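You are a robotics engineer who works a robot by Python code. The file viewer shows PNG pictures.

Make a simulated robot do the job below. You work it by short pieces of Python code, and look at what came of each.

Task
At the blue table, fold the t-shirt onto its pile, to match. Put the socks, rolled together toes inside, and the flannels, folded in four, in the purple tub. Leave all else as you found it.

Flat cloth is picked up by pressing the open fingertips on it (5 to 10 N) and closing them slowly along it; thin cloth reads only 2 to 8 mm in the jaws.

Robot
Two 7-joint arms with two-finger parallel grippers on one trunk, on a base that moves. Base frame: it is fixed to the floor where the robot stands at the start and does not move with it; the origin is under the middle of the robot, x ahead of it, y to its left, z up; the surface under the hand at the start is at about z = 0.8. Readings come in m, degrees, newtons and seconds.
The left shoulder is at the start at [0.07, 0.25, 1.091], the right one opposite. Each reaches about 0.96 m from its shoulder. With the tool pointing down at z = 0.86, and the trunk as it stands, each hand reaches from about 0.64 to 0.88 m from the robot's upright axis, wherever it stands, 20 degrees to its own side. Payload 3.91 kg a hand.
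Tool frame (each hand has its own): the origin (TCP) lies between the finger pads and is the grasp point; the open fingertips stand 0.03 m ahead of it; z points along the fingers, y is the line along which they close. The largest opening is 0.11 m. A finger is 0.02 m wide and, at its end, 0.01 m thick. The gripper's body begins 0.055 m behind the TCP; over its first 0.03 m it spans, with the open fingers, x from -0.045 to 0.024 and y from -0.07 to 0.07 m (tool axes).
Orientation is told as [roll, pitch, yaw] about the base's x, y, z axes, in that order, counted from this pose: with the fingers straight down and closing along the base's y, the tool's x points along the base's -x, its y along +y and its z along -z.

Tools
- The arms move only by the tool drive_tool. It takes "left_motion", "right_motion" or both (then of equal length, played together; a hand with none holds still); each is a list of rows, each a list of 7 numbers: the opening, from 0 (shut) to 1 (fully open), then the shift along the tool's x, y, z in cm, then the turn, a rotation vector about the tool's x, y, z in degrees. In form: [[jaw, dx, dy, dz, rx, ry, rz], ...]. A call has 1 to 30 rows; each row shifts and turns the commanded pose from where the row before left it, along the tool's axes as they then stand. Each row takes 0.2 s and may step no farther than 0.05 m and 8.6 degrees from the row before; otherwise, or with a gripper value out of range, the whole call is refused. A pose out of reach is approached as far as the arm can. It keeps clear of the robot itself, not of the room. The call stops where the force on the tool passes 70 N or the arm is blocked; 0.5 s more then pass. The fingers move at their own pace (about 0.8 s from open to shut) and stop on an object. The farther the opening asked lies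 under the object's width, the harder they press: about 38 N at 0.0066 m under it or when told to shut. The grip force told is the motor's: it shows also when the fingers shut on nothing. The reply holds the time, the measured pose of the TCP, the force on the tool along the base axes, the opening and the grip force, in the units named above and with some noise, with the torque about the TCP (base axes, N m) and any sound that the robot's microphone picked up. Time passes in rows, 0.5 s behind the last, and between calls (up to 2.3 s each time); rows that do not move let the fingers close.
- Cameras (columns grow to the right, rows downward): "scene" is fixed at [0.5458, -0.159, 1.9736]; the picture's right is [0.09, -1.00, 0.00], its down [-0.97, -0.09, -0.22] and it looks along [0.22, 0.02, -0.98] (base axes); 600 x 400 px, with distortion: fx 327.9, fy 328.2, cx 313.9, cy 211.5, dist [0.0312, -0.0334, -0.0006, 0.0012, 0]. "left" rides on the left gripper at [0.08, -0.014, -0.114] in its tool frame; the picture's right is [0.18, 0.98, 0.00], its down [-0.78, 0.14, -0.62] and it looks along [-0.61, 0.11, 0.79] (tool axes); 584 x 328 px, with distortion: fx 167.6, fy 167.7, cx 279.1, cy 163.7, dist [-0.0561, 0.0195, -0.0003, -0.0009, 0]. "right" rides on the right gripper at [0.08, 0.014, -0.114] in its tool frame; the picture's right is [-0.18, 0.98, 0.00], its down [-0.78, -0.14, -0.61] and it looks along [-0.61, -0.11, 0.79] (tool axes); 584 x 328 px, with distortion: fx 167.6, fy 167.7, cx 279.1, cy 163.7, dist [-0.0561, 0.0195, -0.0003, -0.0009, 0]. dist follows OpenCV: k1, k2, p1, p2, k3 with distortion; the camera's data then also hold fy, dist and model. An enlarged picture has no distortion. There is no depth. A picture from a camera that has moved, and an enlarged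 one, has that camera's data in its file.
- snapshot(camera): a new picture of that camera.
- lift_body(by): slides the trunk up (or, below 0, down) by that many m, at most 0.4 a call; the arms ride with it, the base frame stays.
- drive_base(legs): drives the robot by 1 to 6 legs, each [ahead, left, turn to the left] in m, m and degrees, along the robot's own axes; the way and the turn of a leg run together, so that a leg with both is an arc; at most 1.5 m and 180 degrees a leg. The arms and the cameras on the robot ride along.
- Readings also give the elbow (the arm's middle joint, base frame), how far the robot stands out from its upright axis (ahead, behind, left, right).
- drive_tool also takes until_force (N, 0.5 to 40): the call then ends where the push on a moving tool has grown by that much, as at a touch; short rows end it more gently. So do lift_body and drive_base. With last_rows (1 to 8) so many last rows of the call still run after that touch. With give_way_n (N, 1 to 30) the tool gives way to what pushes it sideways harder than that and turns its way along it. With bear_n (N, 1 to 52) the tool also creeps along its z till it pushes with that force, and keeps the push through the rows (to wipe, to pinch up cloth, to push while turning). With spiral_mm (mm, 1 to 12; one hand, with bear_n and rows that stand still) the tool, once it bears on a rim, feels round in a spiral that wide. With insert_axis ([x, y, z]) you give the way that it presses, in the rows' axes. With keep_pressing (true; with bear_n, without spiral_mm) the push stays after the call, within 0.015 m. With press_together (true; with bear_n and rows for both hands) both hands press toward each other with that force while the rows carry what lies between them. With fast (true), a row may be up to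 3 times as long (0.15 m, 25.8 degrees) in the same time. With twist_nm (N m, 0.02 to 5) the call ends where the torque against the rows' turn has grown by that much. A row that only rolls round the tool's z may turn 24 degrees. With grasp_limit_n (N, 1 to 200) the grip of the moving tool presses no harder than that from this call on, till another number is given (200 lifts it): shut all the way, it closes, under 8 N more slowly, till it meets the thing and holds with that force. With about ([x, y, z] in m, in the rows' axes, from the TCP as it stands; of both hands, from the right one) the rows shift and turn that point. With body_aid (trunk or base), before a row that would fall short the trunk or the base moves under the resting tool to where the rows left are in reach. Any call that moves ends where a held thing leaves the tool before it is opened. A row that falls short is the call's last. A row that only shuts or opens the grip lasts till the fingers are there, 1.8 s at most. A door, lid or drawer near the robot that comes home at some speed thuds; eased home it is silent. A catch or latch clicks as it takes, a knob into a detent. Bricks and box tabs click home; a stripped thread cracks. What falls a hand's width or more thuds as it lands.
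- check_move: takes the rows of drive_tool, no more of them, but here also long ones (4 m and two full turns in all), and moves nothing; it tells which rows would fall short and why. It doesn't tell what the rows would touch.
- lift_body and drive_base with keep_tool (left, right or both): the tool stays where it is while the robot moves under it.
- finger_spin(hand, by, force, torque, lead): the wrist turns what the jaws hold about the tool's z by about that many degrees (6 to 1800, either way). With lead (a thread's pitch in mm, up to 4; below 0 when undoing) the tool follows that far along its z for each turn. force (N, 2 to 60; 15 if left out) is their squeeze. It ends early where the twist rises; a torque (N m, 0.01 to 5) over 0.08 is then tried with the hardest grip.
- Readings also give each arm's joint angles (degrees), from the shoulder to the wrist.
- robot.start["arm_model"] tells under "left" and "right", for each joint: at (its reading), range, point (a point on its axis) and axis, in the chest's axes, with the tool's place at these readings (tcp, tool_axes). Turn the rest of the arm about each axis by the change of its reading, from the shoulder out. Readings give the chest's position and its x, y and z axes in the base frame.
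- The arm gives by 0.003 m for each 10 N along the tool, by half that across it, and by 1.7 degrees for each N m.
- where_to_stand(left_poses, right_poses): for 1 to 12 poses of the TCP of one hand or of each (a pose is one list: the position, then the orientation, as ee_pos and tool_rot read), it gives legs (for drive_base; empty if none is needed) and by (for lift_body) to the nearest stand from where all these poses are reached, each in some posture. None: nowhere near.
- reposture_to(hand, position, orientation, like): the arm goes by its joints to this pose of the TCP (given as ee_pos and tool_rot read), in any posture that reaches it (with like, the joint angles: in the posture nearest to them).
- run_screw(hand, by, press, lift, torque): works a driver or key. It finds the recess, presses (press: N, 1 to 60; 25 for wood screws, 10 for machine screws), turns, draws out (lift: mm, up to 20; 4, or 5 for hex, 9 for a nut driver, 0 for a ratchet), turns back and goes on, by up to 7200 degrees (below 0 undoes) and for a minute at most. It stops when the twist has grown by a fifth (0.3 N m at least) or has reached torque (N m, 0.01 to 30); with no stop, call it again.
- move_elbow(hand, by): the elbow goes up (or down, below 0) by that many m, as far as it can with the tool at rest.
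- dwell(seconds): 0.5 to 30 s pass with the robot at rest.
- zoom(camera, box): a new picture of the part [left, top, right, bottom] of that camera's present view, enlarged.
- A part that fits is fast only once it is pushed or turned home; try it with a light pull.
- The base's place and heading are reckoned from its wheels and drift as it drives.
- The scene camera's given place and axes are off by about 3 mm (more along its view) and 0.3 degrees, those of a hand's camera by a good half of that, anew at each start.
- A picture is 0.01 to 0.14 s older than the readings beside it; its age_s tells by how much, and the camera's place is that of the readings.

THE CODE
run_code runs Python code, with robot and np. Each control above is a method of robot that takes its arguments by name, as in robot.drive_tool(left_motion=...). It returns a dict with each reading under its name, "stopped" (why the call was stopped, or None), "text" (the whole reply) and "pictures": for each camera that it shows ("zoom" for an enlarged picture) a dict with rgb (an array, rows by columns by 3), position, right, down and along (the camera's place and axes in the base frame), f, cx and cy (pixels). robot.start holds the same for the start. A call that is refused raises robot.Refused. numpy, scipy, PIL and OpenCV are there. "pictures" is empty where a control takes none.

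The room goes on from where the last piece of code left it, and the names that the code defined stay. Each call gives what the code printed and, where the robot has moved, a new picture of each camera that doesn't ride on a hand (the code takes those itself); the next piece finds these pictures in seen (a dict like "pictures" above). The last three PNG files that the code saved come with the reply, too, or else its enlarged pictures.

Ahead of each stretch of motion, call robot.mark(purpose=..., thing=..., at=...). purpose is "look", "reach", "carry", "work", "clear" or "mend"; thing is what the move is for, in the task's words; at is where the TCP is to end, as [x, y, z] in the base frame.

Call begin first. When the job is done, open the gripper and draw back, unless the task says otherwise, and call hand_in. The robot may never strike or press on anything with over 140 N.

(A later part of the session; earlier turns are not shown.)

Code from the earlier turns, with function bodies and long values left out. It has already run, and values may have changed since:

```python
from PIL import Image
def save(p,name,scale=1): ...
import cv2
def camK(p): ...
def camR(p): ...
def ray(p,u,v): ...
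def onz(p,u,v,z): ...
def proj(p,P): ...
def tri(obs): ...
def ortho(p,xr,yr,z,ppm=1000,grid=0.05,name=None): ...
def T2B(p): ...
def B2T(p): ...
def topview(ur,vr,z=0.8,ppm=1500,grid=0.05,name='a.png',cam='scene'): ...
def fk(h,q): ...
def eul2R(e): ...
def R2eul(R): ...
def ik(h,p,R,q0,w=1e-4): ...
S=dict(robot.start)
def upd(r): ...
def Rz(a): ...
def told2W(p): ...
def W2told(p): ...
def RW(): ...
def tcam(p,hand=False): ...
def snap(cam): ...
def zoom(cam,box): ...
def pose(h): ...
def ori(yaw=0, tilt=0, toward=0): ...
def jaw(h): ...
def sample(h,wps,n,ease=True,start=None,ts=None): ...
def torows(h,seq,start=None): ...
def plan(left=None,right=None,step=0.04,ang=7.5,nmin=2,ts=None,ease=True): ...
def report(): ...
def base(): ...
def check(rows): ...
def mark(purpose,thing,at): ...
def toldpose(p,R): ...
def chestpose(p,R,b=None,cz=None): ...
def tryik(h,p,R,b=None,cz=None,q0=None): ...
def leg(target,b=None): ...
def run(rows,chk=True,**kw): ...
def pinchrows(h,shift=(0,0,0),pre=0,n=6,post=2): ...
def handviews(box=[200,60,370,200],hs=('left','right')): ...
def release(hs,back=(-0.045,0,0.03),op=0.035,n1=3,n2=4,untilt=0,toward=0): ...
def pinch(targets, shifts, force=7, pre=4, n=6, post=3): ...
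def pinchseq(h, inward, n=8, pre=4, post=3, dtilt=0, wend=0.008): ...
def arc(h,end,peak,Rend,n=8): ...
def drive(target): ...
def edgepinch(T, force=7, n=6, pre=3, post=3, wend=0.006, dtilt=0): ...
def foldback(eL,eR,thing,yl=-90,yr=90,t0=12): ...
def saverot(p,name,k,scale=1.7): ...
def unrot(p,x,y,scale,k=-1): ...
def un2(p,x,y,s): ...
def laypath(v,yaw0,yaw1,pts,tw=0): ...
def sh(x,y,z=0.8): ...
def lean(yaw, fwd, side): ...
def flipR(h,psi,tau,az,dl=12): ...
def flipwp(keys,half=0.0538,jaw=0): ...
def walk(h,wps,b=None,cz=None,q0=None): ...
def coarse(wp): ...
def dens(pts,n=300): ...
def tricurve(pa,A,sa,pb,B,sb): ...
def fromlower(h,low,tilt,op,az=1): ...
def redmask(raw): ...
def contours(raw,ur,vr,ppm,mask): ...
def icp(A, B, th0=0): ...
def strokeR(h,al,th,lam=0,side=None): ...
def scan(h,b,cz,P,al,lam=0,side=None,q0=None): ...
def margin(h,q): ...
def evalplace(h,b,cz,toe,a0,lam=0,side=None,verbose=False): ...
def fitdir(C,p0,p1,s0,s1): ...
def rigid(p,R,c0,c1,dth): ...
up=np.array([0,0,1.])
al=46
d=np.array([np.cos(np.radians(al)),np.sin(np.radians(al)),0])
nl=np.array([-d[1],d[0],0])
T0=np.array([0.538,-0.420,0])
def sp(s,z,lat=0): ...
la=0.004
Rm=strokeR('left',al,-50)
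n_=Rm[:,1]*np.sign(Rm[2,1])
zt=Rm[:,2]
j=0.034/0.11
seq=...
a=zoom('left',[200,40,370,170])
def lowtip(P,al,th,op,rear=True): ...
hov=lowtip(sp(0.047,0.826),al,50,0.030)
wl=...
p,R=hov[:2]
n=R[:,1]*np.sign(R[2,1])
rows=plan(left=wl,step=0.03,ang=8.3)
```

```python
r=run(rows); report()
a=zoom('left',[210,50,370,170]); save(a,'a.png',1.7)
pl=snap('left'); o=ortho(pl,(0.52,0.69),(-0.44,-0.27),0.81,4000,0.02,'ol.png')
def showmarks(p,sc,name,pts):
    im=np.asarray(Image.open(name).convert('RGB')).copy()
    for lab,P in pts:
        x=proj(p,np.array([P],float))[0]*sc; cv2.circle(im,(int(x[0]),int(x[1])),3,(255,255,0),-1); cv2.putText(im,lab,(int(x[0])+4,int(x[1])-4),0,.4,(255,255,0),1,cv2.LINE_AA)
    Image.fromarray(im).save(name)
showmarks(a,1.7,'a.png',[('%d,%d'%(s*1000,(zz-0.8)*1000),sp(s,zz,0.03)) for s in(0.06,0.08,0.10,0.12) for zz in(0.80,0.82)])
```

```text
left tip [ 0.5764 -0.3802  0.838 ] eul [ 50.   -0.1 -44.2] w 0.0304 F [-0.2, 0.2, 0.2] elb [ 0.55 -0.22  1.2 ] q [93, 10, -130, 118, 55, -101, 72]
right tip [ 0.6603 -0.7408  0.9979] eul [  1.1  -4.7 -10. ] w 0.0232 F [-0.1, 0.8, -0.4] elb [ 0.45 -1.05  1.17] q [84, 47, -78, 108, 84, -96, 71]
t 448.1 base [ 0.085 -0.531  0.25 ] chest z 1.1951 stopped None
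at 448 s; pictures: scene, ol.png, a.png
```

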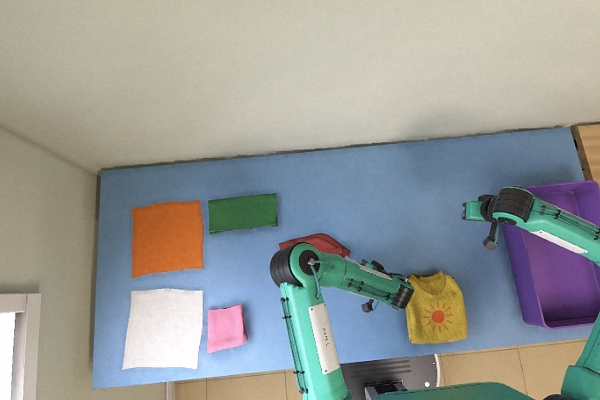

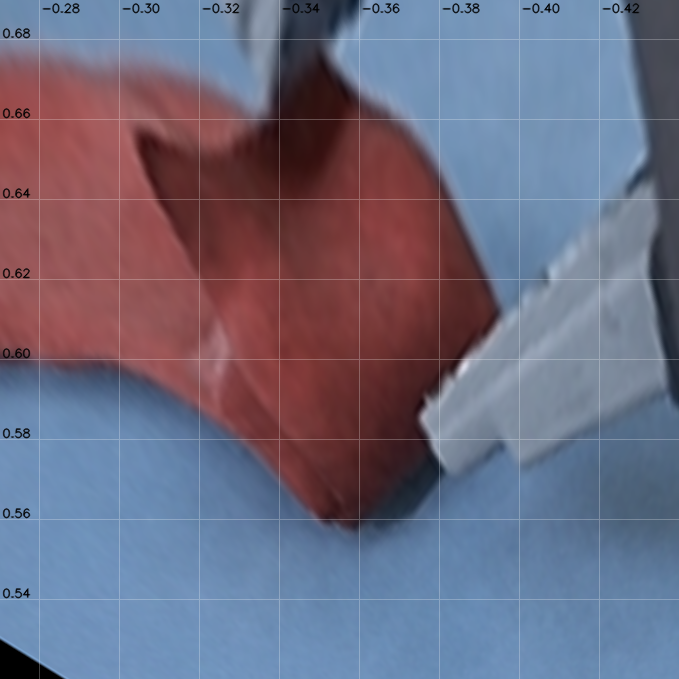

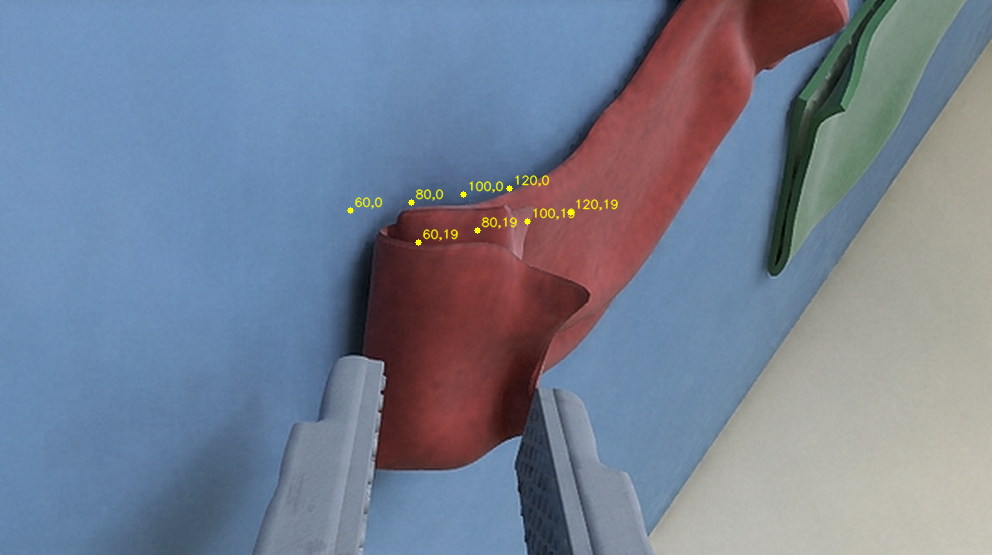

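```python
SC=np.array(snap('scene')['position'])
def tri2(P1,O1,P2,O2):
    A=np.zeros((3,3));b=np.zeros(3);rs=[]
    for P,O in((P1,O1),(P2,O2)):
        O=np.array(O);dd=np.array(P)-O;dd/=np.linalg.norm(dd);M=np.eye(3)-np.outer(dd,dd);A+=M;b+=M@O;rs.append((O,M))
    X=np.linalg.solve(A,b); return X,np.linalg.norm(rs[0][1]@(X-rs[0][0]))
def slz(X): return np.array([(X-T0)@d,(X-T0)@nl,X[2]]).round(4)
C=pl['position']; print(slz(np.array(C)))
for nm,P1,P2 in(('near tip',(0.589,-0.340,0.82),(0.657,-0.304,0.81)),('loop corner',(0.563,-0.357,0.82),(0.558,-0.358,0.81)),('far tip',(0.606,-0.365,0.82),(0.678,-0.35,0.81)),('flap shoulder',(0.578,-0.342,0.82),(0.601,-0.327,0.81))):
    X,e=tri2(P1,SC,P2,C); print(nm,slz(X),e.round(4))
```

```text
[-0.0637  0.08    0.919 ]
near tip [0.0931 0.0217 0.8446] 0.0003
loop corner [0.0627 0.0256 0.8061] 0.0012
far tip [ 0.0857 -0.0102  0.8423] 0.0027
flap shoulder [0.0843 0.0272 0.8264] 0.0012
at 448 s; pictures: none, as the robot has not moved
```

```python
w1=lowtip(sp(0.059,0.811),al,50,0.026); w2=lowtip(sp(0.0675,0.8078),al,50,0.025)
seq=sample('left',[w1,w2],5)
p,R,jj=w2; seq+=[(p+d*0.0005*k+R[:,2]*0.0003*k,R,jj*max(0,1-k/3)) for k in range(1,6)]
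r=run({'left':torows('left',seq)}); report()
a=zoom('left',[210,50,370,170]); save(a,'a.png',1.7)
```

```text
left tip [ 0.5934 -0.3626  0.8154] eul [ 50.    0.3 -44.2] w 0.0035 F [-0.2, 0.4, 0.4] elb [ 0.55 -0.21  1.2 ] q [92, 12, -133, 115, 52, -98, 70]
right tip [ 0.6603 -0.7407  0.9979] eul [ 1.1 -4.6 -9.9] w 0.0232 F [-0.2, 0.8, -0.4] elb [ 0.45 -1.05  1.17] q [84, 47, -78, 108, 84, -96, 71]
t 450.9 base [ 0.085 -0.531  0.25 ] chest z 1.1951 stopped None
at 451 s; pictures: scene, a.png
```

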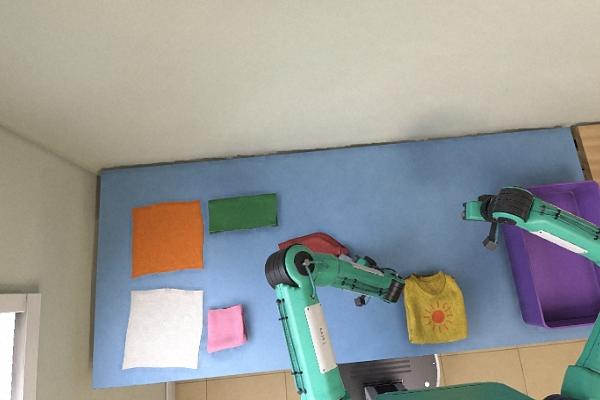

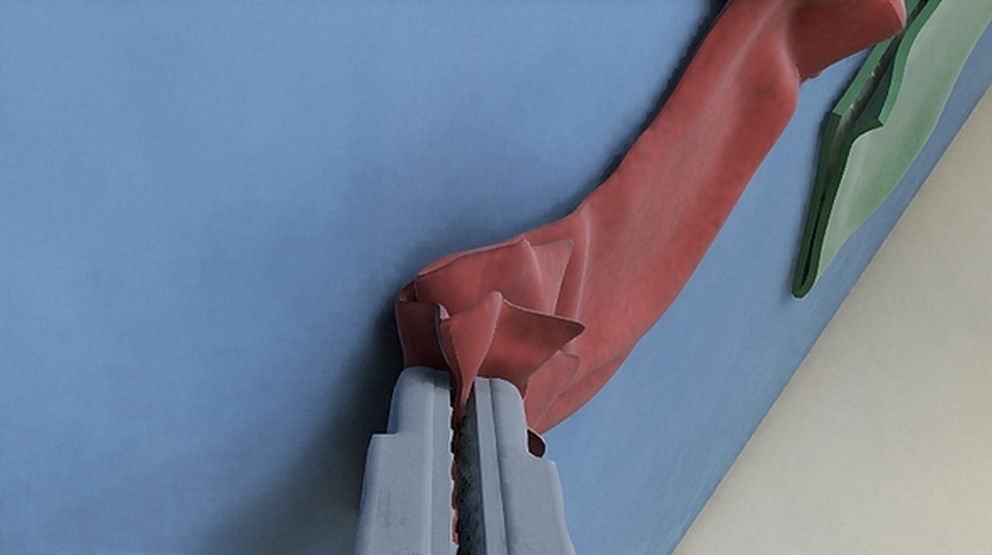

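```python
def twotips(rear,front,al):
    rear=np.array(rear);front=np.array(front);v=front-rear;w=np.linalg.norm(v);th=np.degrees(np.arcsin(v[2]/w))
    return ((rear+front)/2,strokeR('left',al,th),w/0.11)
mark('mend','socks',list(sp(0.08,0.807)))
wl=[twotips(sp(0.070,0.809),sp(0.083,0.823),al),twotips(sp(0.064,0.807),sp(0.091,0.824),al),twotips(sp(0.060,0.8045),sp(0.096,0.818),al),twotips(sp(0.059,0.803),sp(0.097,0.8105),al)]
rows=plan(left=wl,step=0.02,ang=7); r=run(rows); report()
a=zoom('left',[210,50,370,170]); save(a,'a.png',1.7)
```

```text
left tip [ 0.5923 -0.3636  0.807 ] eul [ 11.   -0.6 -43.7] w 0.0394 F [0.2, -0.4, 0.0] elb [ 0.5  -0.08  1.21] q [94, 32, -122, 114, 70, -68, 43]
right tip [ 0.6603 -0.7402  0.9982] eul [  1.   -4.7 -10. ] w 0.0232 F [-0.6, 0.4, -0.5] elb [ 0.45 -1.05  1.17] q [84, 47, -78, 108, 84, -96, 71]
t 453.2 base [ 0.085 -0.531  0.25 ] chest z 1.1956 stopped None
at 453 s; pictures: scene, a.png
```

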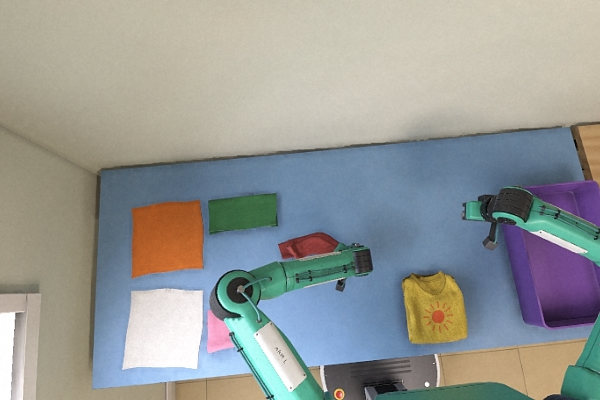

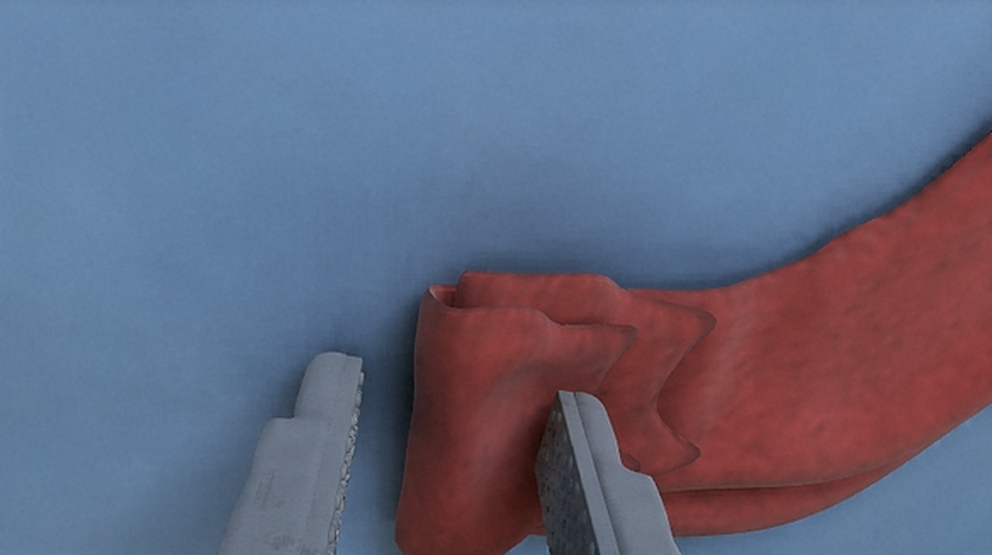

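```python
r=run({'left':pinchseq('left',al,n=7,pre=2,post=2,wend=0.009,dtilt=14)},chk=False,bear_n=6); report()
a=zoom('left',[210,50,370,170]); save(a,'a.png',1.7)
```

```text
left tip [ 0.6032 -0.3527  0.8044] eul [ 25.2  -0.4 -44. ] w 0.007 F [-2.7, -0.5, 7.6] elb [ 0.51 -0.11  1.21] q [94, 27, -126, 115, 59, -77, 53]
right tip [ 0.6599 -0.7406  0.9983] eul [  1.1  -4.7 -10. ] w 0.0232 F [-0.4, 0.3, -0.3] elb [ 0.45 -1.05  1.17] q [84, 47, -78, 108, 84, -96, 71]
t 455.9 base [ 0.085 -0.531  0.25 ] chest z 1.1958 stopped None
at 456 s; pictures: scene, a.png
```

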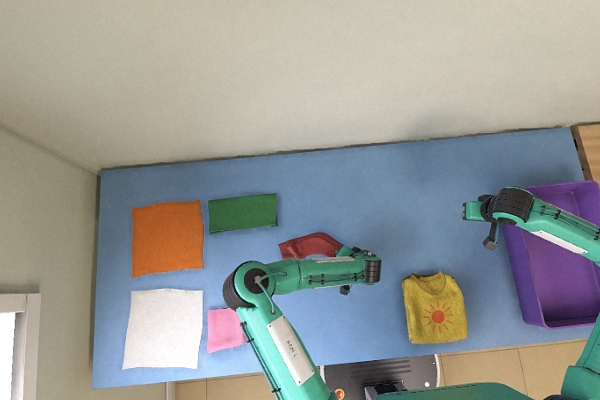

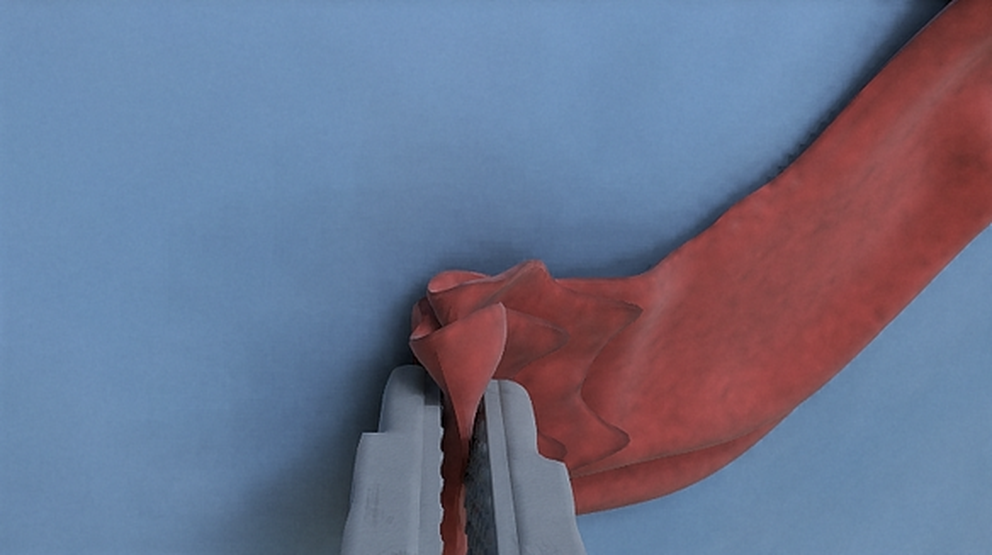

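```python
mark('work','socks',list(sp(0.142,0.828)))
wl=[(sp(0.097,0.820),strokeR('left',al,15)),(sp(0.110,0.836,0.001),strokeR('left',al+3,-10)),(sp(0.128,0.838,0.003),strokeR('left',al+7,-34)),(sp(0.142,0.828,0.005),strokeR('left',al+10,-52))]
rows=plan(left=wl,step=0.02,ang=8); r=run(rows); report()
a=zoom('left',[210,50,370,170]); save(a,'a.png',1.7)
q,raw=topview((0.56,0.72),(-0.42,-0.22),z=0.82,ppm=4500,grid=0.02,name='top.png')
```

```text
left tip [ 0.634  -0.3133  0.826 ] eul [-52.1  -0.1 -33.8] w 0.0067 F [-0.2, 0.0, -0.2] elb [ 0.43 -0.    1.11] q [74, 46, -100, 77, 138, -76, -20]
right tip [ 0.6603 -0.7397  0.9982] eul [  1.   -4.7 -10. ] w 0.0232 F [-0.2, 0.5, -0.3] elb [ 0.45 -1.05  1.17] q [84, 47, -78, 108, 84, -96, 71]
t 459.0 base [ 0.085 -0.531  0.25 ] chest z 1.1958 stopped None
at 459 s; pictures: scene, a.png, top.png
```

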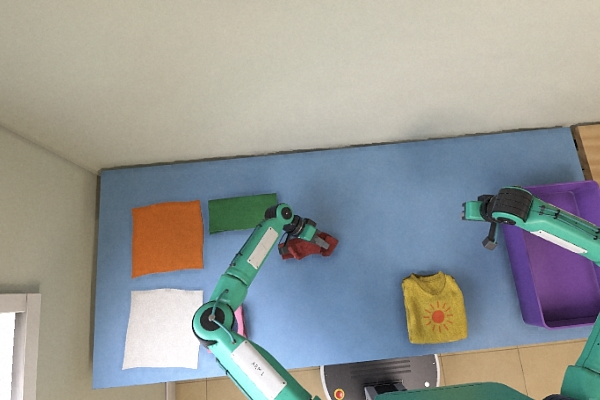

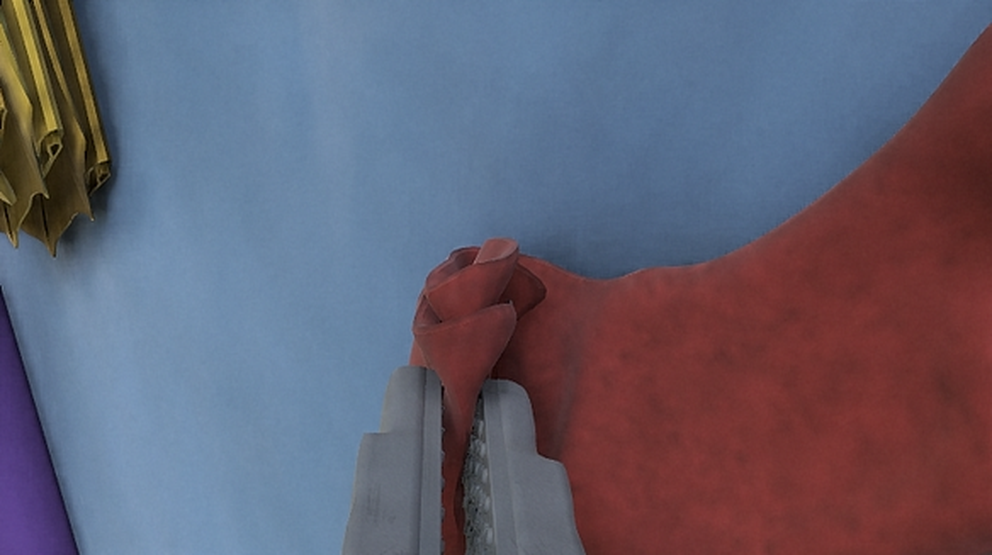

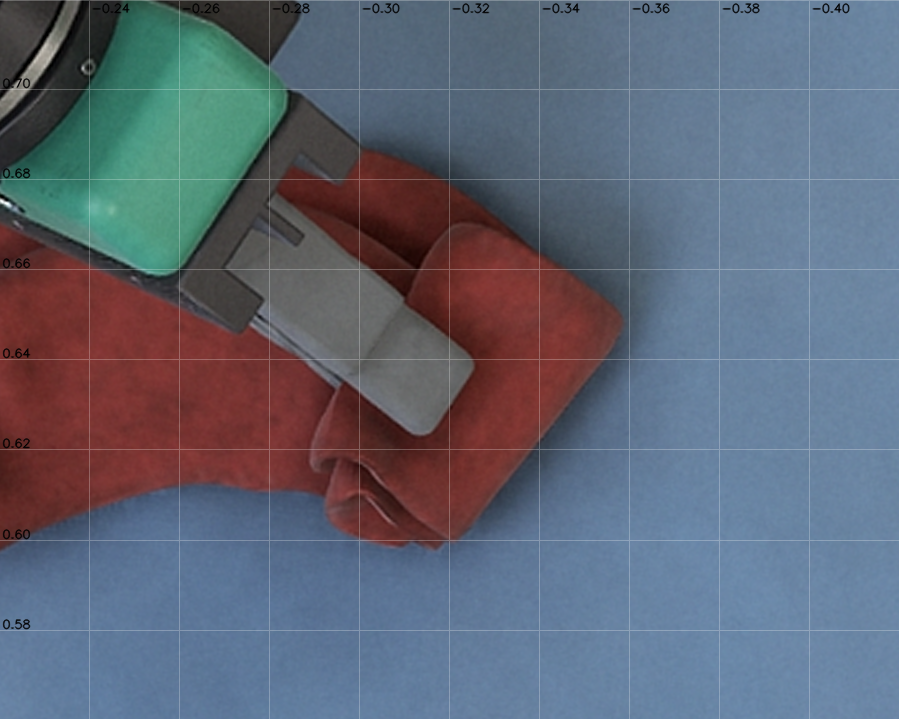

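```python
a2=al+10; d2=np.array([np.cos(np.radians(a2)),np.sin(np.radians(a2)),0])
Rm=strokeR('left',a2,-54); n_=Rm[:,1]*np.sign(Rm[2,1]); zt=Rm[:,2]
p=sp(0.142,0.8255,0.005)+d2*0.004; j=0.019/0.11
seq=[(p,Rm,0),(p+n_*0.001,Rm,j),(p+n_*0.002+d2*0.002,Rm,j),(p+n_*0.001-zt*0.008+d2*0.004,Rm,j),(p-zt*0.018+d2*0.006,Rm,j),(p-zt*0.030+d2*0.007,Rm,j),(p-zt*0.040+d2*0.005+up*0.006,Rm,j)]
r=run({'left':torows('left',seq)}); report()
a=zoom('left',[210,50,370,170]); save(a,'a.png',1.7)
q,raw=topview((0.56,0.72),(-0.42,-0.22),z=0.82,ppm=4500,grid=0.02,name='top.png')
```

```text
left tip [ 0.6566 -0.28    0.854 ] eul [-53.8   0.1 -34.2] w 0.0186 F [-0.2, 0.3, -0.2] elb [ 0.43 -0.    1.12] q [76, 46, -100, 70, 141, -84, -22]
right tip [ 0.6602 -0.7397  0.9981] eul [  1.   -4.7 -10. ] w 0.0232 F [-0.2, 0.5, -0.2] elb [ 0.45 -1.05  1.17] q [84, 47, -78, 108, 84, -96, 71]
t 460.8 base [ 0.085 -0.531  0.25 ] chest z 1.1952 stopped None
at 461 s; pictures: scene, a.png, top.png
```

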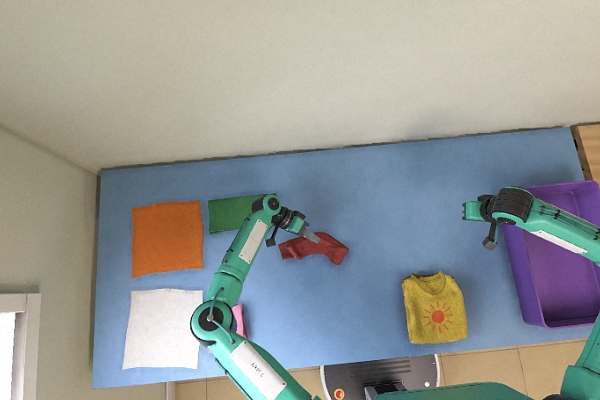

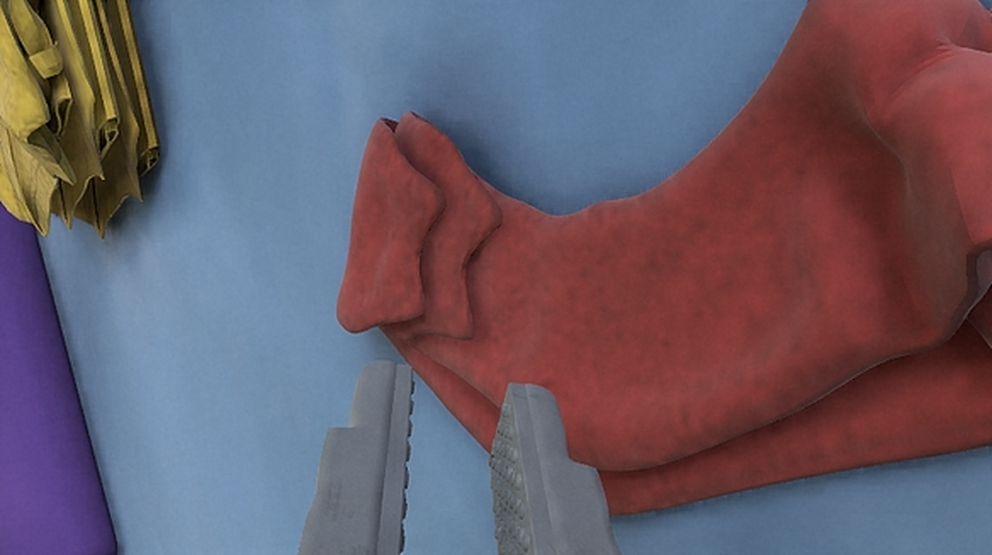

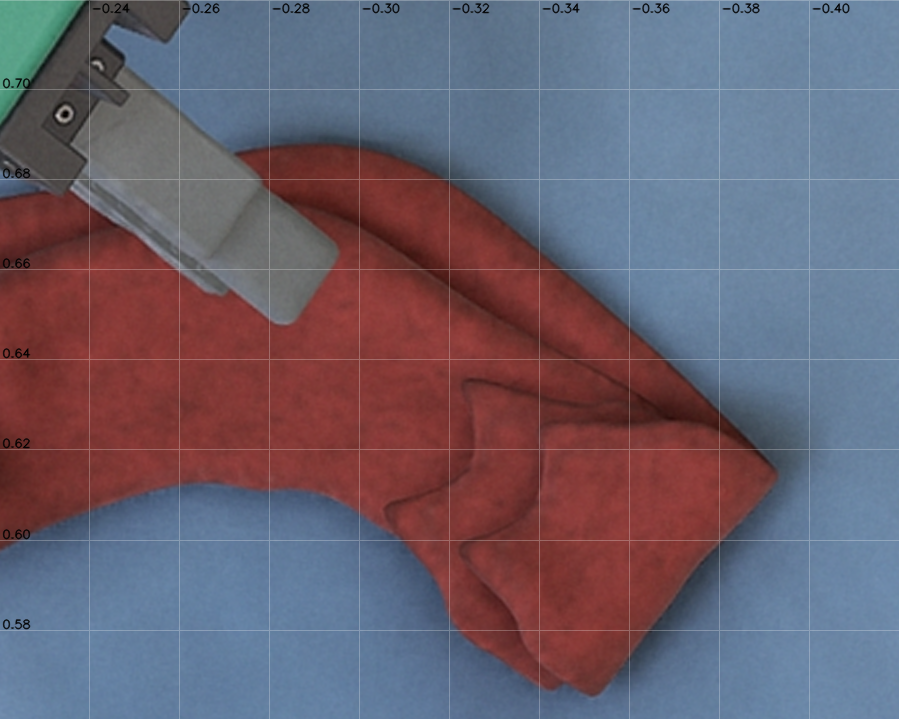

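```python
def holdR(al,lam,th=0): return strokeR('right',al,th,lam)
for P in((0.646,-0.336,0.817),(0.61,-0.38,0.817)):
  for a_ in(46,56):
    for lam,th in((46,0),(46,10)):
        R=holdR(a_,lam,th); print(P,a_,lam,th,end=' '); walk('right',[(np.array(P),R)])
R=holdR(56,46); p0,R0_=pose('right')
w=[(np.array([0.69,-0.50,0.92]),holdR(56,30),0),(np.array([0.652,-0.345,0.85]),R,0),(np.array([0.646,-0.336,0.817]),R,0)]
print(check({'right':torows('right',w)}))
```

```text
(0.646, -0.336, 0.817) 46 46 0 right [ 0.646 -0.336  0.817] err 0.0 q [60, -7, -68, 45, 98, -86, -91] el [ 0.5  -0.71  1.01] wr [ 0.76 -0.45  0.97] camz 0.859
(0.646, -0.336, 0.817) 46 46 10 right [ 0.646 -0.336  0.817] err 0.0 q [58, -2, -67, 55, 97, -78, -95] el [ 0.49 -0.74  0.99] wr [ 0.74 -0.47  0.97] camz 0.859
(0.646, -0.336, 0.817) 56 46 0 right [ 0.646 -0.336  0.817] err 0.0001 q [63, -14, -68, 33, 98, -93, -104] el [ 0.5  -0.67  1.03] wr [ 0.77 -0.42  0.97] camz 0.859
(0.646, -0.336, 0.817) 56 46 10 right [ 0.646 -0.336  0.817] err 0.0 q [60, -8, -67, 44, 98, -86, -106] el [ 0.5  -0.71  1.01] wr [ 0.76 -0.45  0.97] camz 0.859
(0.61, -0.38, 0.817) 46 46 0 right [ 0.61  -0.38   0.817] err 0.0 q [56, 3, -69, 63, 98, -84, -84] el [ 0.49 -0.78  0.98] wr [ 0.72 -0.49  0.97] camz 0.859
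(0.61, -0.38, 0.817) 46 46 10 right [ 0.61  -0.38   0.817] err 0.0 q [54, 7, -68, 70, 96, -77, -89] el [ 0.48 -0.81  0.97] wr [ 0.7  -0.51  0.97] camz 0.859
(0.61, -0.38, 0.817) 56 46 0 right [ 0.61  -0.38   0.817] err 0.0 q [58, -1, -69, 56, 98, -92, -94] el [ 0.5  -0.75  0.99] wr [ 0.74 -0.47  0.97] camz 0.859
(0.61, -0.38, 0.817) 56 46 10 right [ 0.61  -0.38   0.817] err 0.0 q [56, 3, -68, 63, 98, -85, -99] el [ 0.49 -0.78  0.98] wr [ 0.72 -0.49  0.97] camz 0.859
every row is in reach
at 461 s; pictures: scene
```

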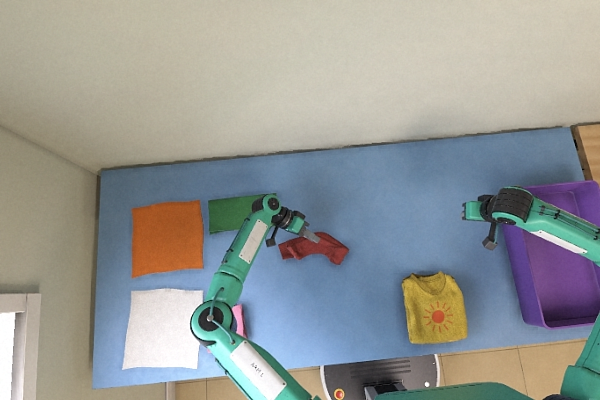

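```python
mark('mend','socks',list(sp(0.08,0.807)))
a1=49
w2=twotips(sp(0.0615,0.803,0.002),sp(0.098,0.8105,0.004),a1)
wl=[(sp(0.15,0.875,0.008),strokeR('left',54,-32)),(sp(0.10,0.862,0.004),strokeR('left',51,0),w2[2]),(w2[0]+up*0.022-d*0.003,w2[1],w2[2]),w2]
rows=plan(left=wl,step=0.025,ang=8.3); r=run(rows); report()
a=zoom('left',[210,50,370,170]); save(a,'a.png',1.7)
```

```text
left tip [ 0.5914 -0.3606  0.8075] eul [ 11.4  -0.1 -40.8] w 0.0371 F [0.5, -0.1, 0.0] elb [ 0.5  -0.08  1.21] q [94, 32, -123, 114, 71, -68, 46]
right tip [ 0.6602 -0.74    0.9981] eul [  1.   -4.6 -10. ] w 0.0232 F [-0.2, 0.5, 0.0] elb [ 0.45 -1.05  1.17] q [84, 47, -78, 108, 84, -96, 71]
t 463.6 base [ 0.085 -0.531  0.25 ] chest z 1.1971 stopped None
at 464 s; pictures: scene, a.png
```

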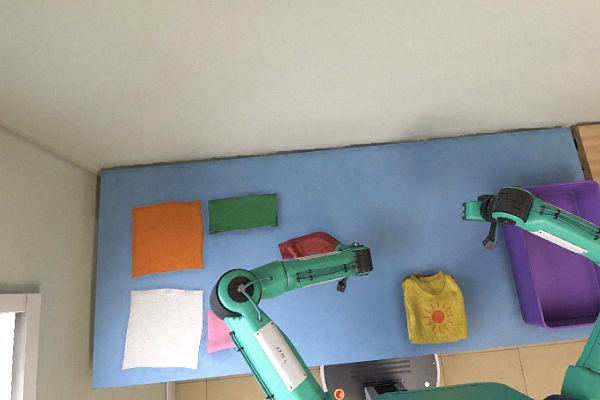

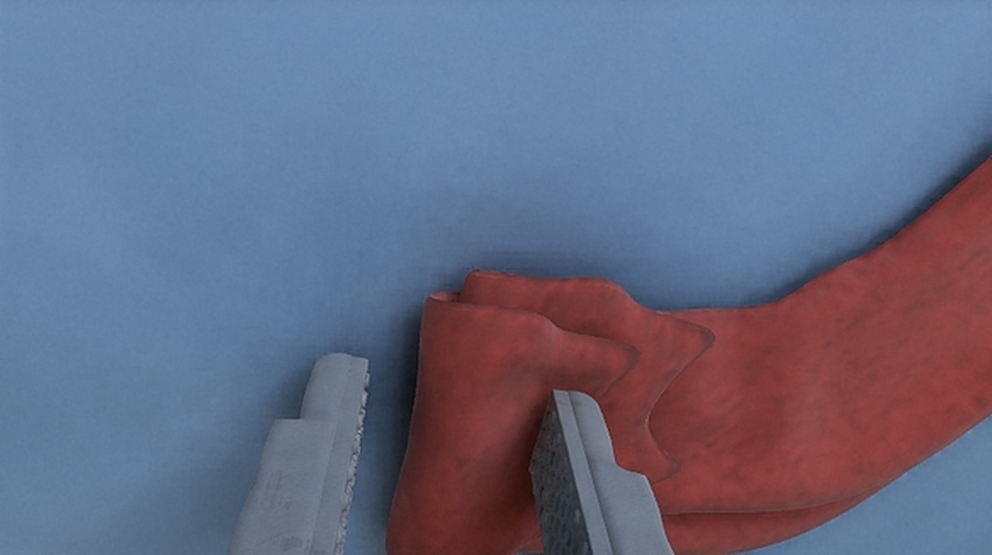

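```python
r=run({'left':pinchseq('left',a1,n=7,pre=2,post=2,wend=0.009,dtilt=14)},chk=False,bear_n=6); report()
assert S['left_gripper_width']>0.0055
mark('work','socks',list(sp(0.144,0.827)))
a2=58
wl=[(sp(0.098,0.820,0.004),strokeR('left',a1,15)),(sp(0.111,0.836,0.005),strokeR('left',a1+3,-10)),(sp(0.129,0.838,0.007),strokeR('left',a1+6,-34)),(sp(0.144,0.827,0.010),strokeR('left',a2,-52))]
rl=plan(left=wl,step=0.02,ang=8)['left']
wr=[(np.array([0.69,-0.58,0.97]),ori(70,15,130),0.1),(np.array([0.69,-0.43,0.905]),holdR(56,38),0),(np.array([0.668,-0.365,0.865]),holdR(56,46),0)]
rr=plan(right=wr,step=0.04,ang=8.4)['right']; print(len(rl),len(rr))
rl=rl+[[0,0,0,0,0,0,0]]*(len(rr)-len(rl))
r=run({'left':rl,'right':rr}); report()
a=zoom('left',[210,50,370,170]); save(a,'a.png',1.7)
b=zoom('right',[210,50,370,170]); save(b,'b.png',1.7)
q,raw=topview((0.56,0.72),(-0.42,-0.22),z=0.825,ppm=4500,grid=0.02,name='top.png')
```

```text
left tip [ 0.6013 -0.3497  0.8043] eul [ 25.5  -0.1 -40.8] w 0.0064 F [-0.1, -0.5, 5.7] elb [ 0.52 -0.11  1.21] q [94, 26, -127, 114, 61, -77, 56]
right tip [ 0.6602 -0.7407  0.9982] eul [  1.1  -4.7 -10. ] w 0.0232 F [-0.2, 0.3, -0.2] elb [ 0.45 -1.05  1.17] q [84, 47, -78, 108, 84, -96, 71]
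t 465.9 base [ 0.085 -0.531  0.25 ] chest z 1.1971 stopped None
13 27
left tip [ 0.6314 -0.3084  0.8245] eul [-52.3  -0.2 -31.8] w 0.0061 F [-0.9, 0.5, 0.0] elb [0.42 0.   1.11] q [74, 47, -101, 78, 138, -75, -19]
right tip [ 0.6695 -0.3647  0.8653] eul [-1.000e-01 -4.550e+01  1.462e+02] w 0.0 F [-0.4, 0.4, 0.2] elb [ 0.52 -0.7   1.05] q [68, -8, -70, 40, 103, -95, -100]
t 472.4 base [ 0.085 -0.531  0.25 ] chest z 1.1949 stopped None
at 473 s; pictures: scene, a.png, b.png, top.png
```

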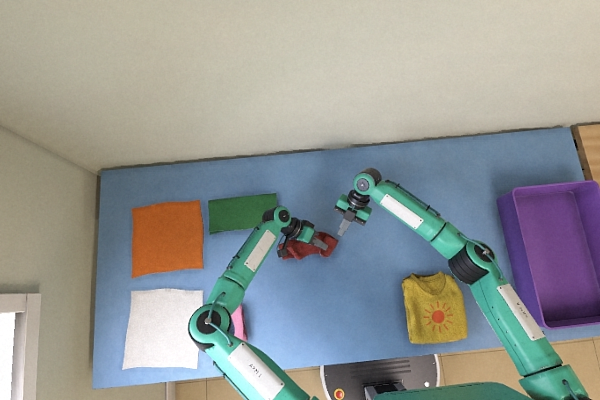

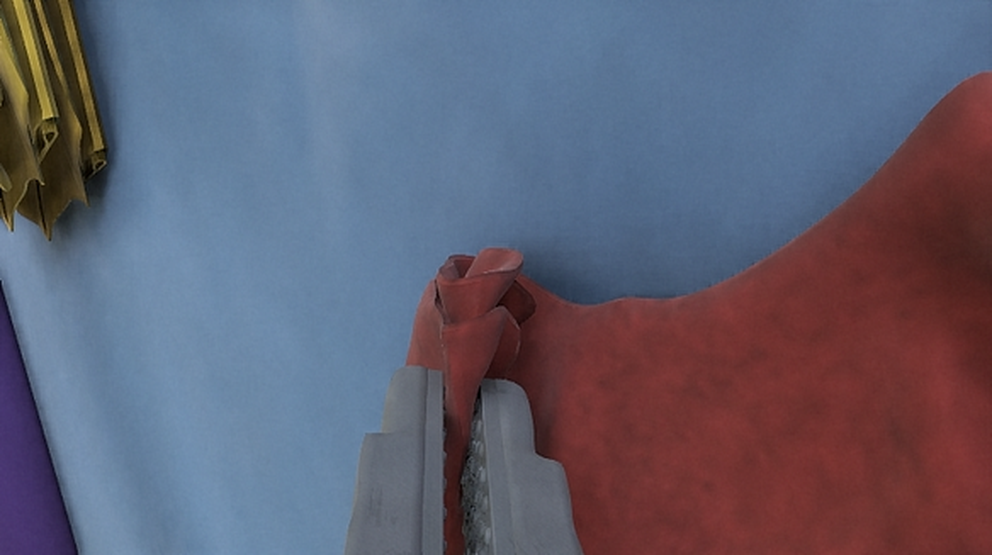

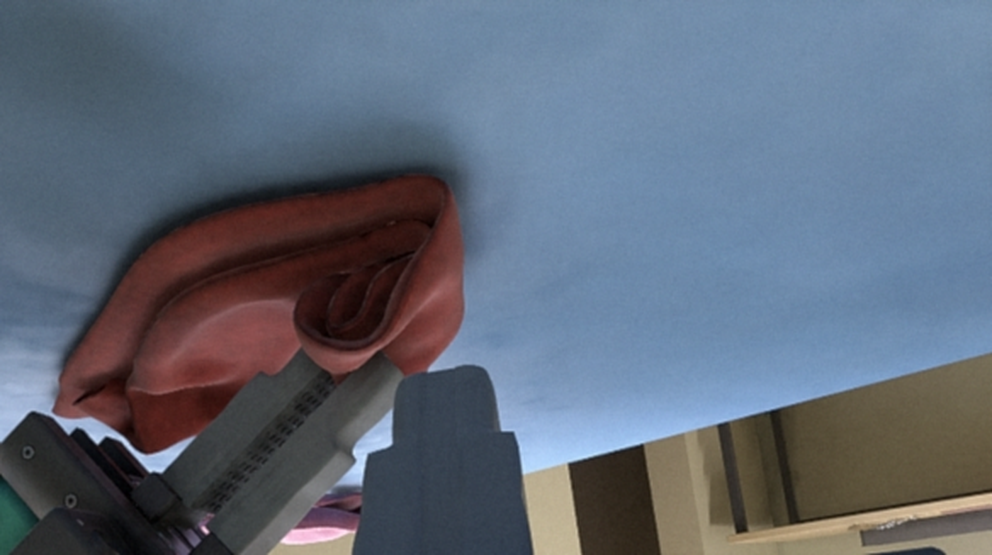

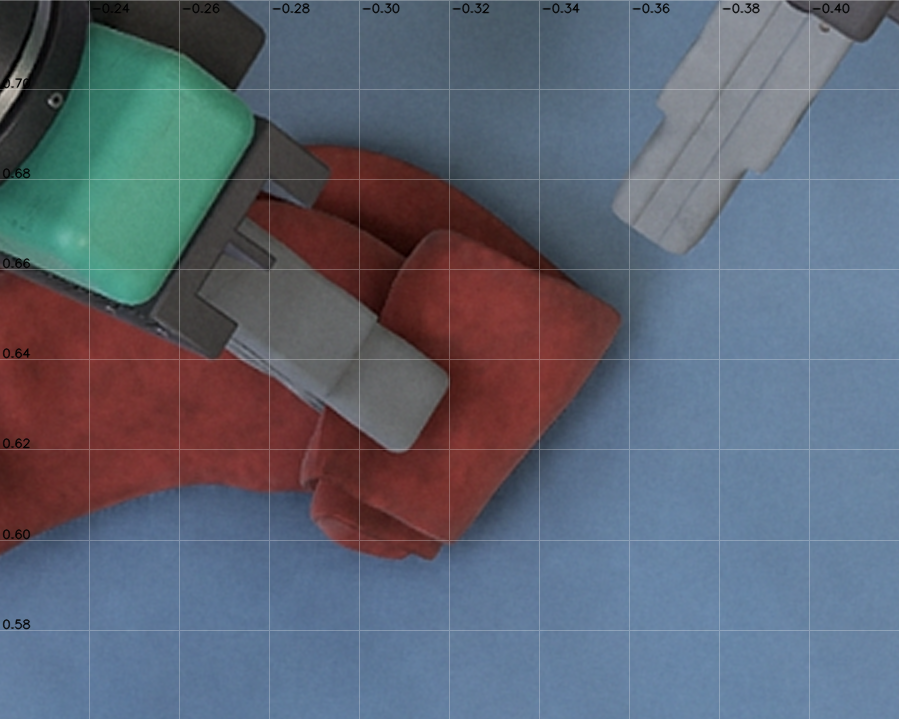

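```python
mark('reach','socks',[0.646,-0.3325,0.819])
RH=holdR(57,46)
r=run(plan(right=[(np.array([0.650,-0.339,0.852]),RH),(np.array([0.6465,-0.3335,0.836]),RH),(np.array([0.646,-0.333,0.8175]),RH)],step=0.01),until_force=3); report()
a=zoom('left',[210,50,370,170]); save(a,'a.png',1.7)
b=zoom('right',[210,50,370,170]); save(b,'b.png',1.7)
```

```text
>> ["stopped in row 10 (right hand): the force on the tool changed by as much as was asked; the commanded pose now lies on the row's line, as far along as the tool got"]
STOPPED stopped in row 10 (right hand): the force on the tool changed by as much as was asked; the commanded pose now lies on the row's line, as far along as the tool got
left tip [ 0.6306 -0.308   0.8231] eul [-52.2  -0.1 -32. ] w 0.0061 F [-1.2, 1.1, -1.4] elb [0.42 0.   1.11] q [74, 47, -101, 78, 138, -75, -19]
right tip [ 0.6455 -0.3327  0.8204] eul [ 1.000e-01 -4.640e+01  1.468e+02] w 0.0 F [0.5, -1.1, 2.2] elb [ 0.51 -0.67  1.04] q [65, -12, -72, 34, 103, -92, -104]
t 476.8 base [ 0.085 -0.531  0.25 ] chest z 1.1953 stopped stopped in row 10 (right hand): the force on the tool changed by as much as was asked; the commanded pose now lies on the row's line, as far along as the tool got
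at 477 s; pictures: scene, a.png, b.png
```

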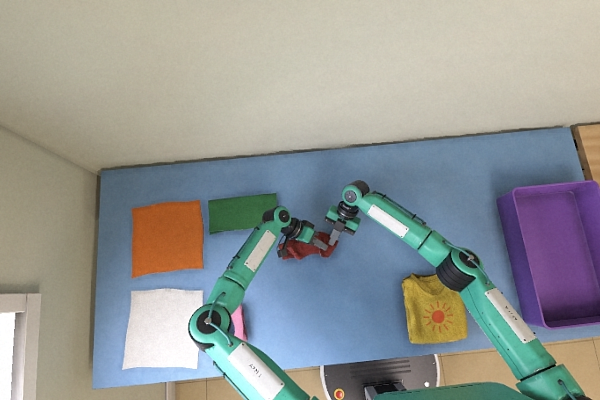

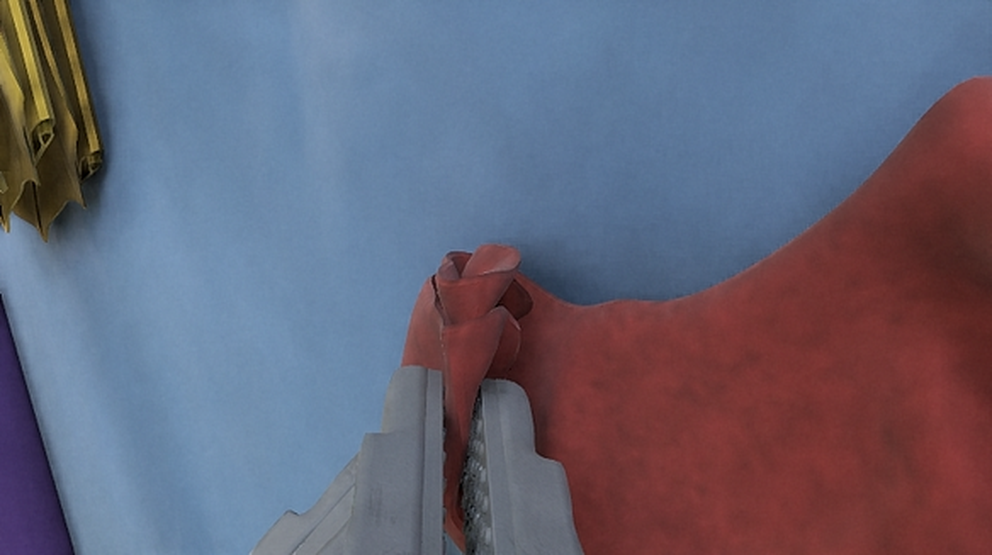

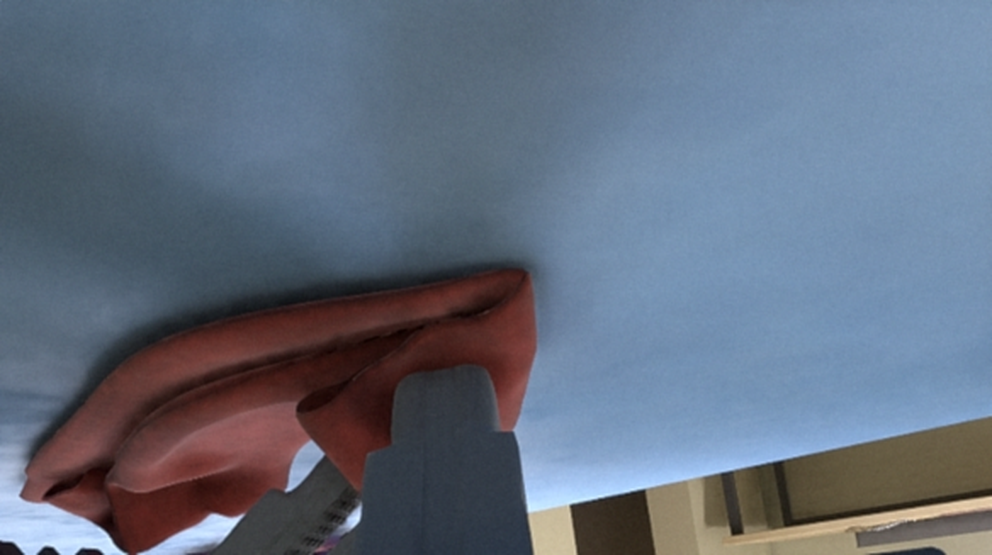

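```python
d2=np.array([np.cos(np.radians(a2)),np.sin(np.radians(a2)),0])
p,Rm=pose('left'); n_=Rm[:,1]*np.sign(Rm[2,1]); zt=Rm[:,2]; j=0.018/0.11
pr_,Rr=pose('right')
seq=[(p+n_*0.001,Rm,j),(p+n_*0.002,Rm,j),(p+n_*0.002-zt*0.004+d2*0.002,Rm,j),(p+n_*0.001-zt*0.012+d2*0.004,Rm,j),(p-zt*0.024+d2*0.006,Rm,j),(p-zt*0.036+d2*0.006,Rm,j)]
sr=[(pr_,Rr,0),(pr_-up*0.002,Rr,0),(pr_-up*0.004,Rr,0)]+[(pr_-up*0.005,Rr,0)]*3
r=run({'left':torows('left',seq),'right':torows('right',sr)}); report()
a=zoom('left',[210,50,370,170]); save(a,'a.png',1.7)
b=zoom('right',[210,50,370,170]); save(b,'b.png',1.7)
q,raw=topview((0.56,0.72),(-0.42,-0.22),z=0.82,ppm=4500,grid=0.02,name='top.png')
```

```text
left tip [ 0.6496 -0.2792  0.8459] eul [-52.3  -0.1 -31.9] w 0.0183 F [-0.1, 0.1, -0.4] elb [0.42 0.01 1.12] q [76, 48, -99, 74, 139, -80, -20]
right tip [ 0.6454 -0.3323  0.8157] eul [ 1.000e-01 -4.640e+01  1.468e+02] w 0.0 F [-0.4, 0.0, 1.0] elb [ 0.51 -0.67  1.04] q [65, -13, -73, 34, 103, -92, -104]
t 478.5 base [ 0.085 -0.531  0.25 ] chest z 1.1953 stopped None
at 479 s; pictures: scene, a.png, b.png, top.png
```

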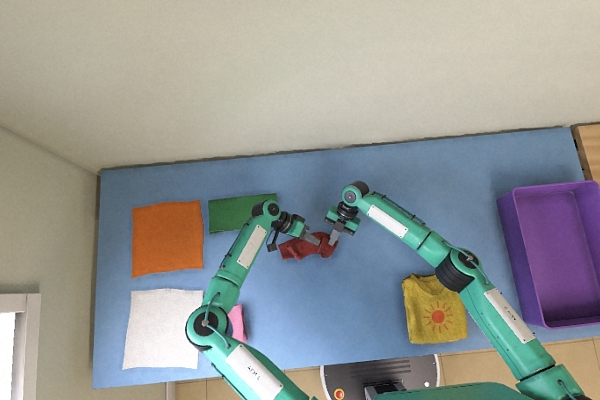

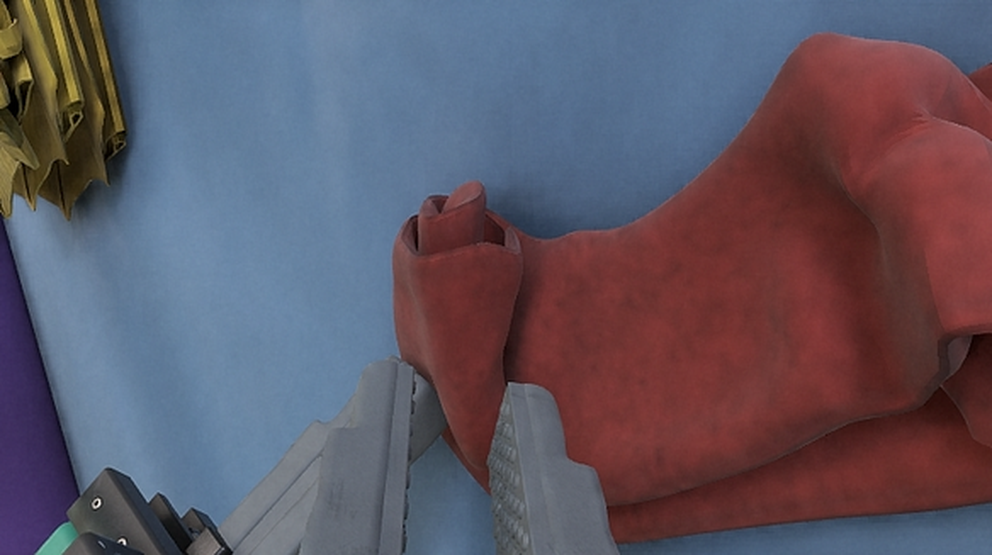

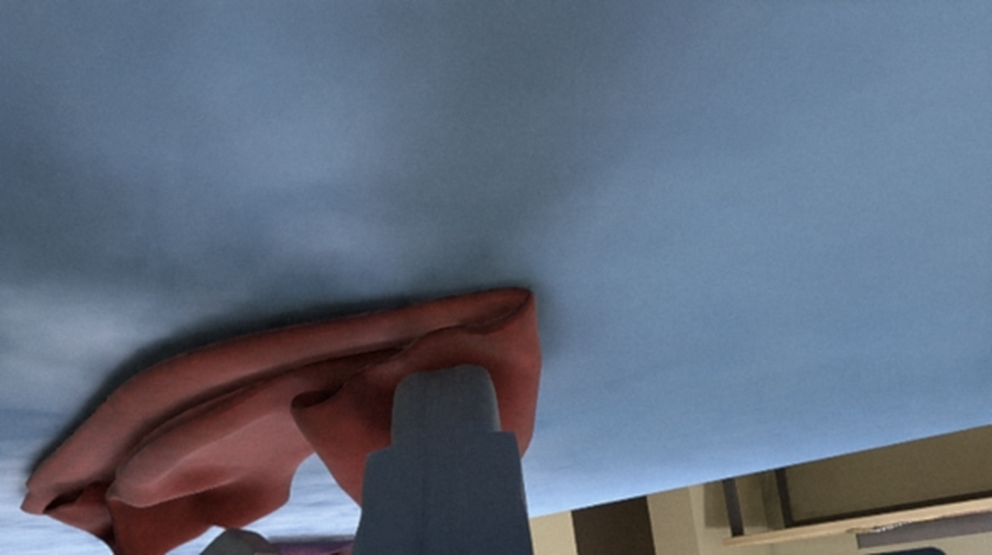

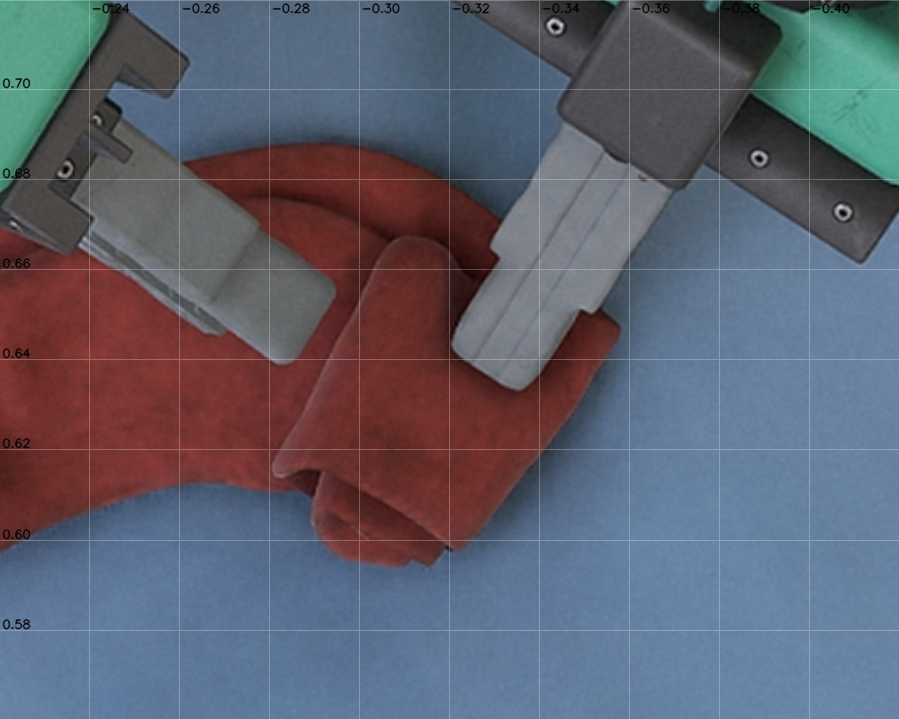

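```python
def twotips(rear,front,al,lam=0):
    rear=np.array(rear);front=np.array(front);v=front-rear;w=np.linalg.norm(v);th=np.degrees(np.arcsin(v[2]/w))
    return ((rear+front)/2,strokeR('left',al,th,lam),w/0.11)
a3=59
w3=twotips((0.6115,-0.3425,0.8045),(0.6315,-0.3095,0.8135),a3,6)
mark('reach','socks',list(w3[0]))
lft=np.array([-0.85,0.52,0])
wl=[(np.array([0.645,-0.275,0.872]),strokeR('left',a3,-32,5)),(np.array([0.622,-0.305,0.87]),strokeR('left',a3,-3,8),w3[2]),(w3[0]+up*0.035+lft*0.004+[-0.001,-0.002,0],strokeR('left',a3,12,8),w3[2]),(w3[0]+up*0.012+lft*0.001,w3[1],w3[2]),w3]
rows=plan(left=wl,step=0.022,ang=8.3); r=run(rows); report()
a=zoom('left',[210,50,370,170]); save(a,'a.png',1.7)
b=zoom('right',[210,50,370,170]); save(b,'b.png',1.7)
```

```text
left tip [ 0.6202 -0.3258  0.8094] eul [ 13.3  -5.8 -32.4] w 0.0391 F [0.0, 0.6, 0.6] elb [ 0.48 -0.04  1.2 ] q [92, 38, -121, 113, 65, -69, 51]
right tip [ 0.6453 -0.3324  0.8159] eul [ 1.000e-01 -4.640e+01  1.468e+02] w 0.0 F [0.1, 0.1, 0.7] elb [ 0.51 -0.67  1.04] q [65, -13, -73, 34, 103, -92, -104]
t 482.3 base [ 0.085 -0.531  0.25 ] chest z 1.1947 stopped None
at 482 s; pictures: scene, a.png, b.png
```

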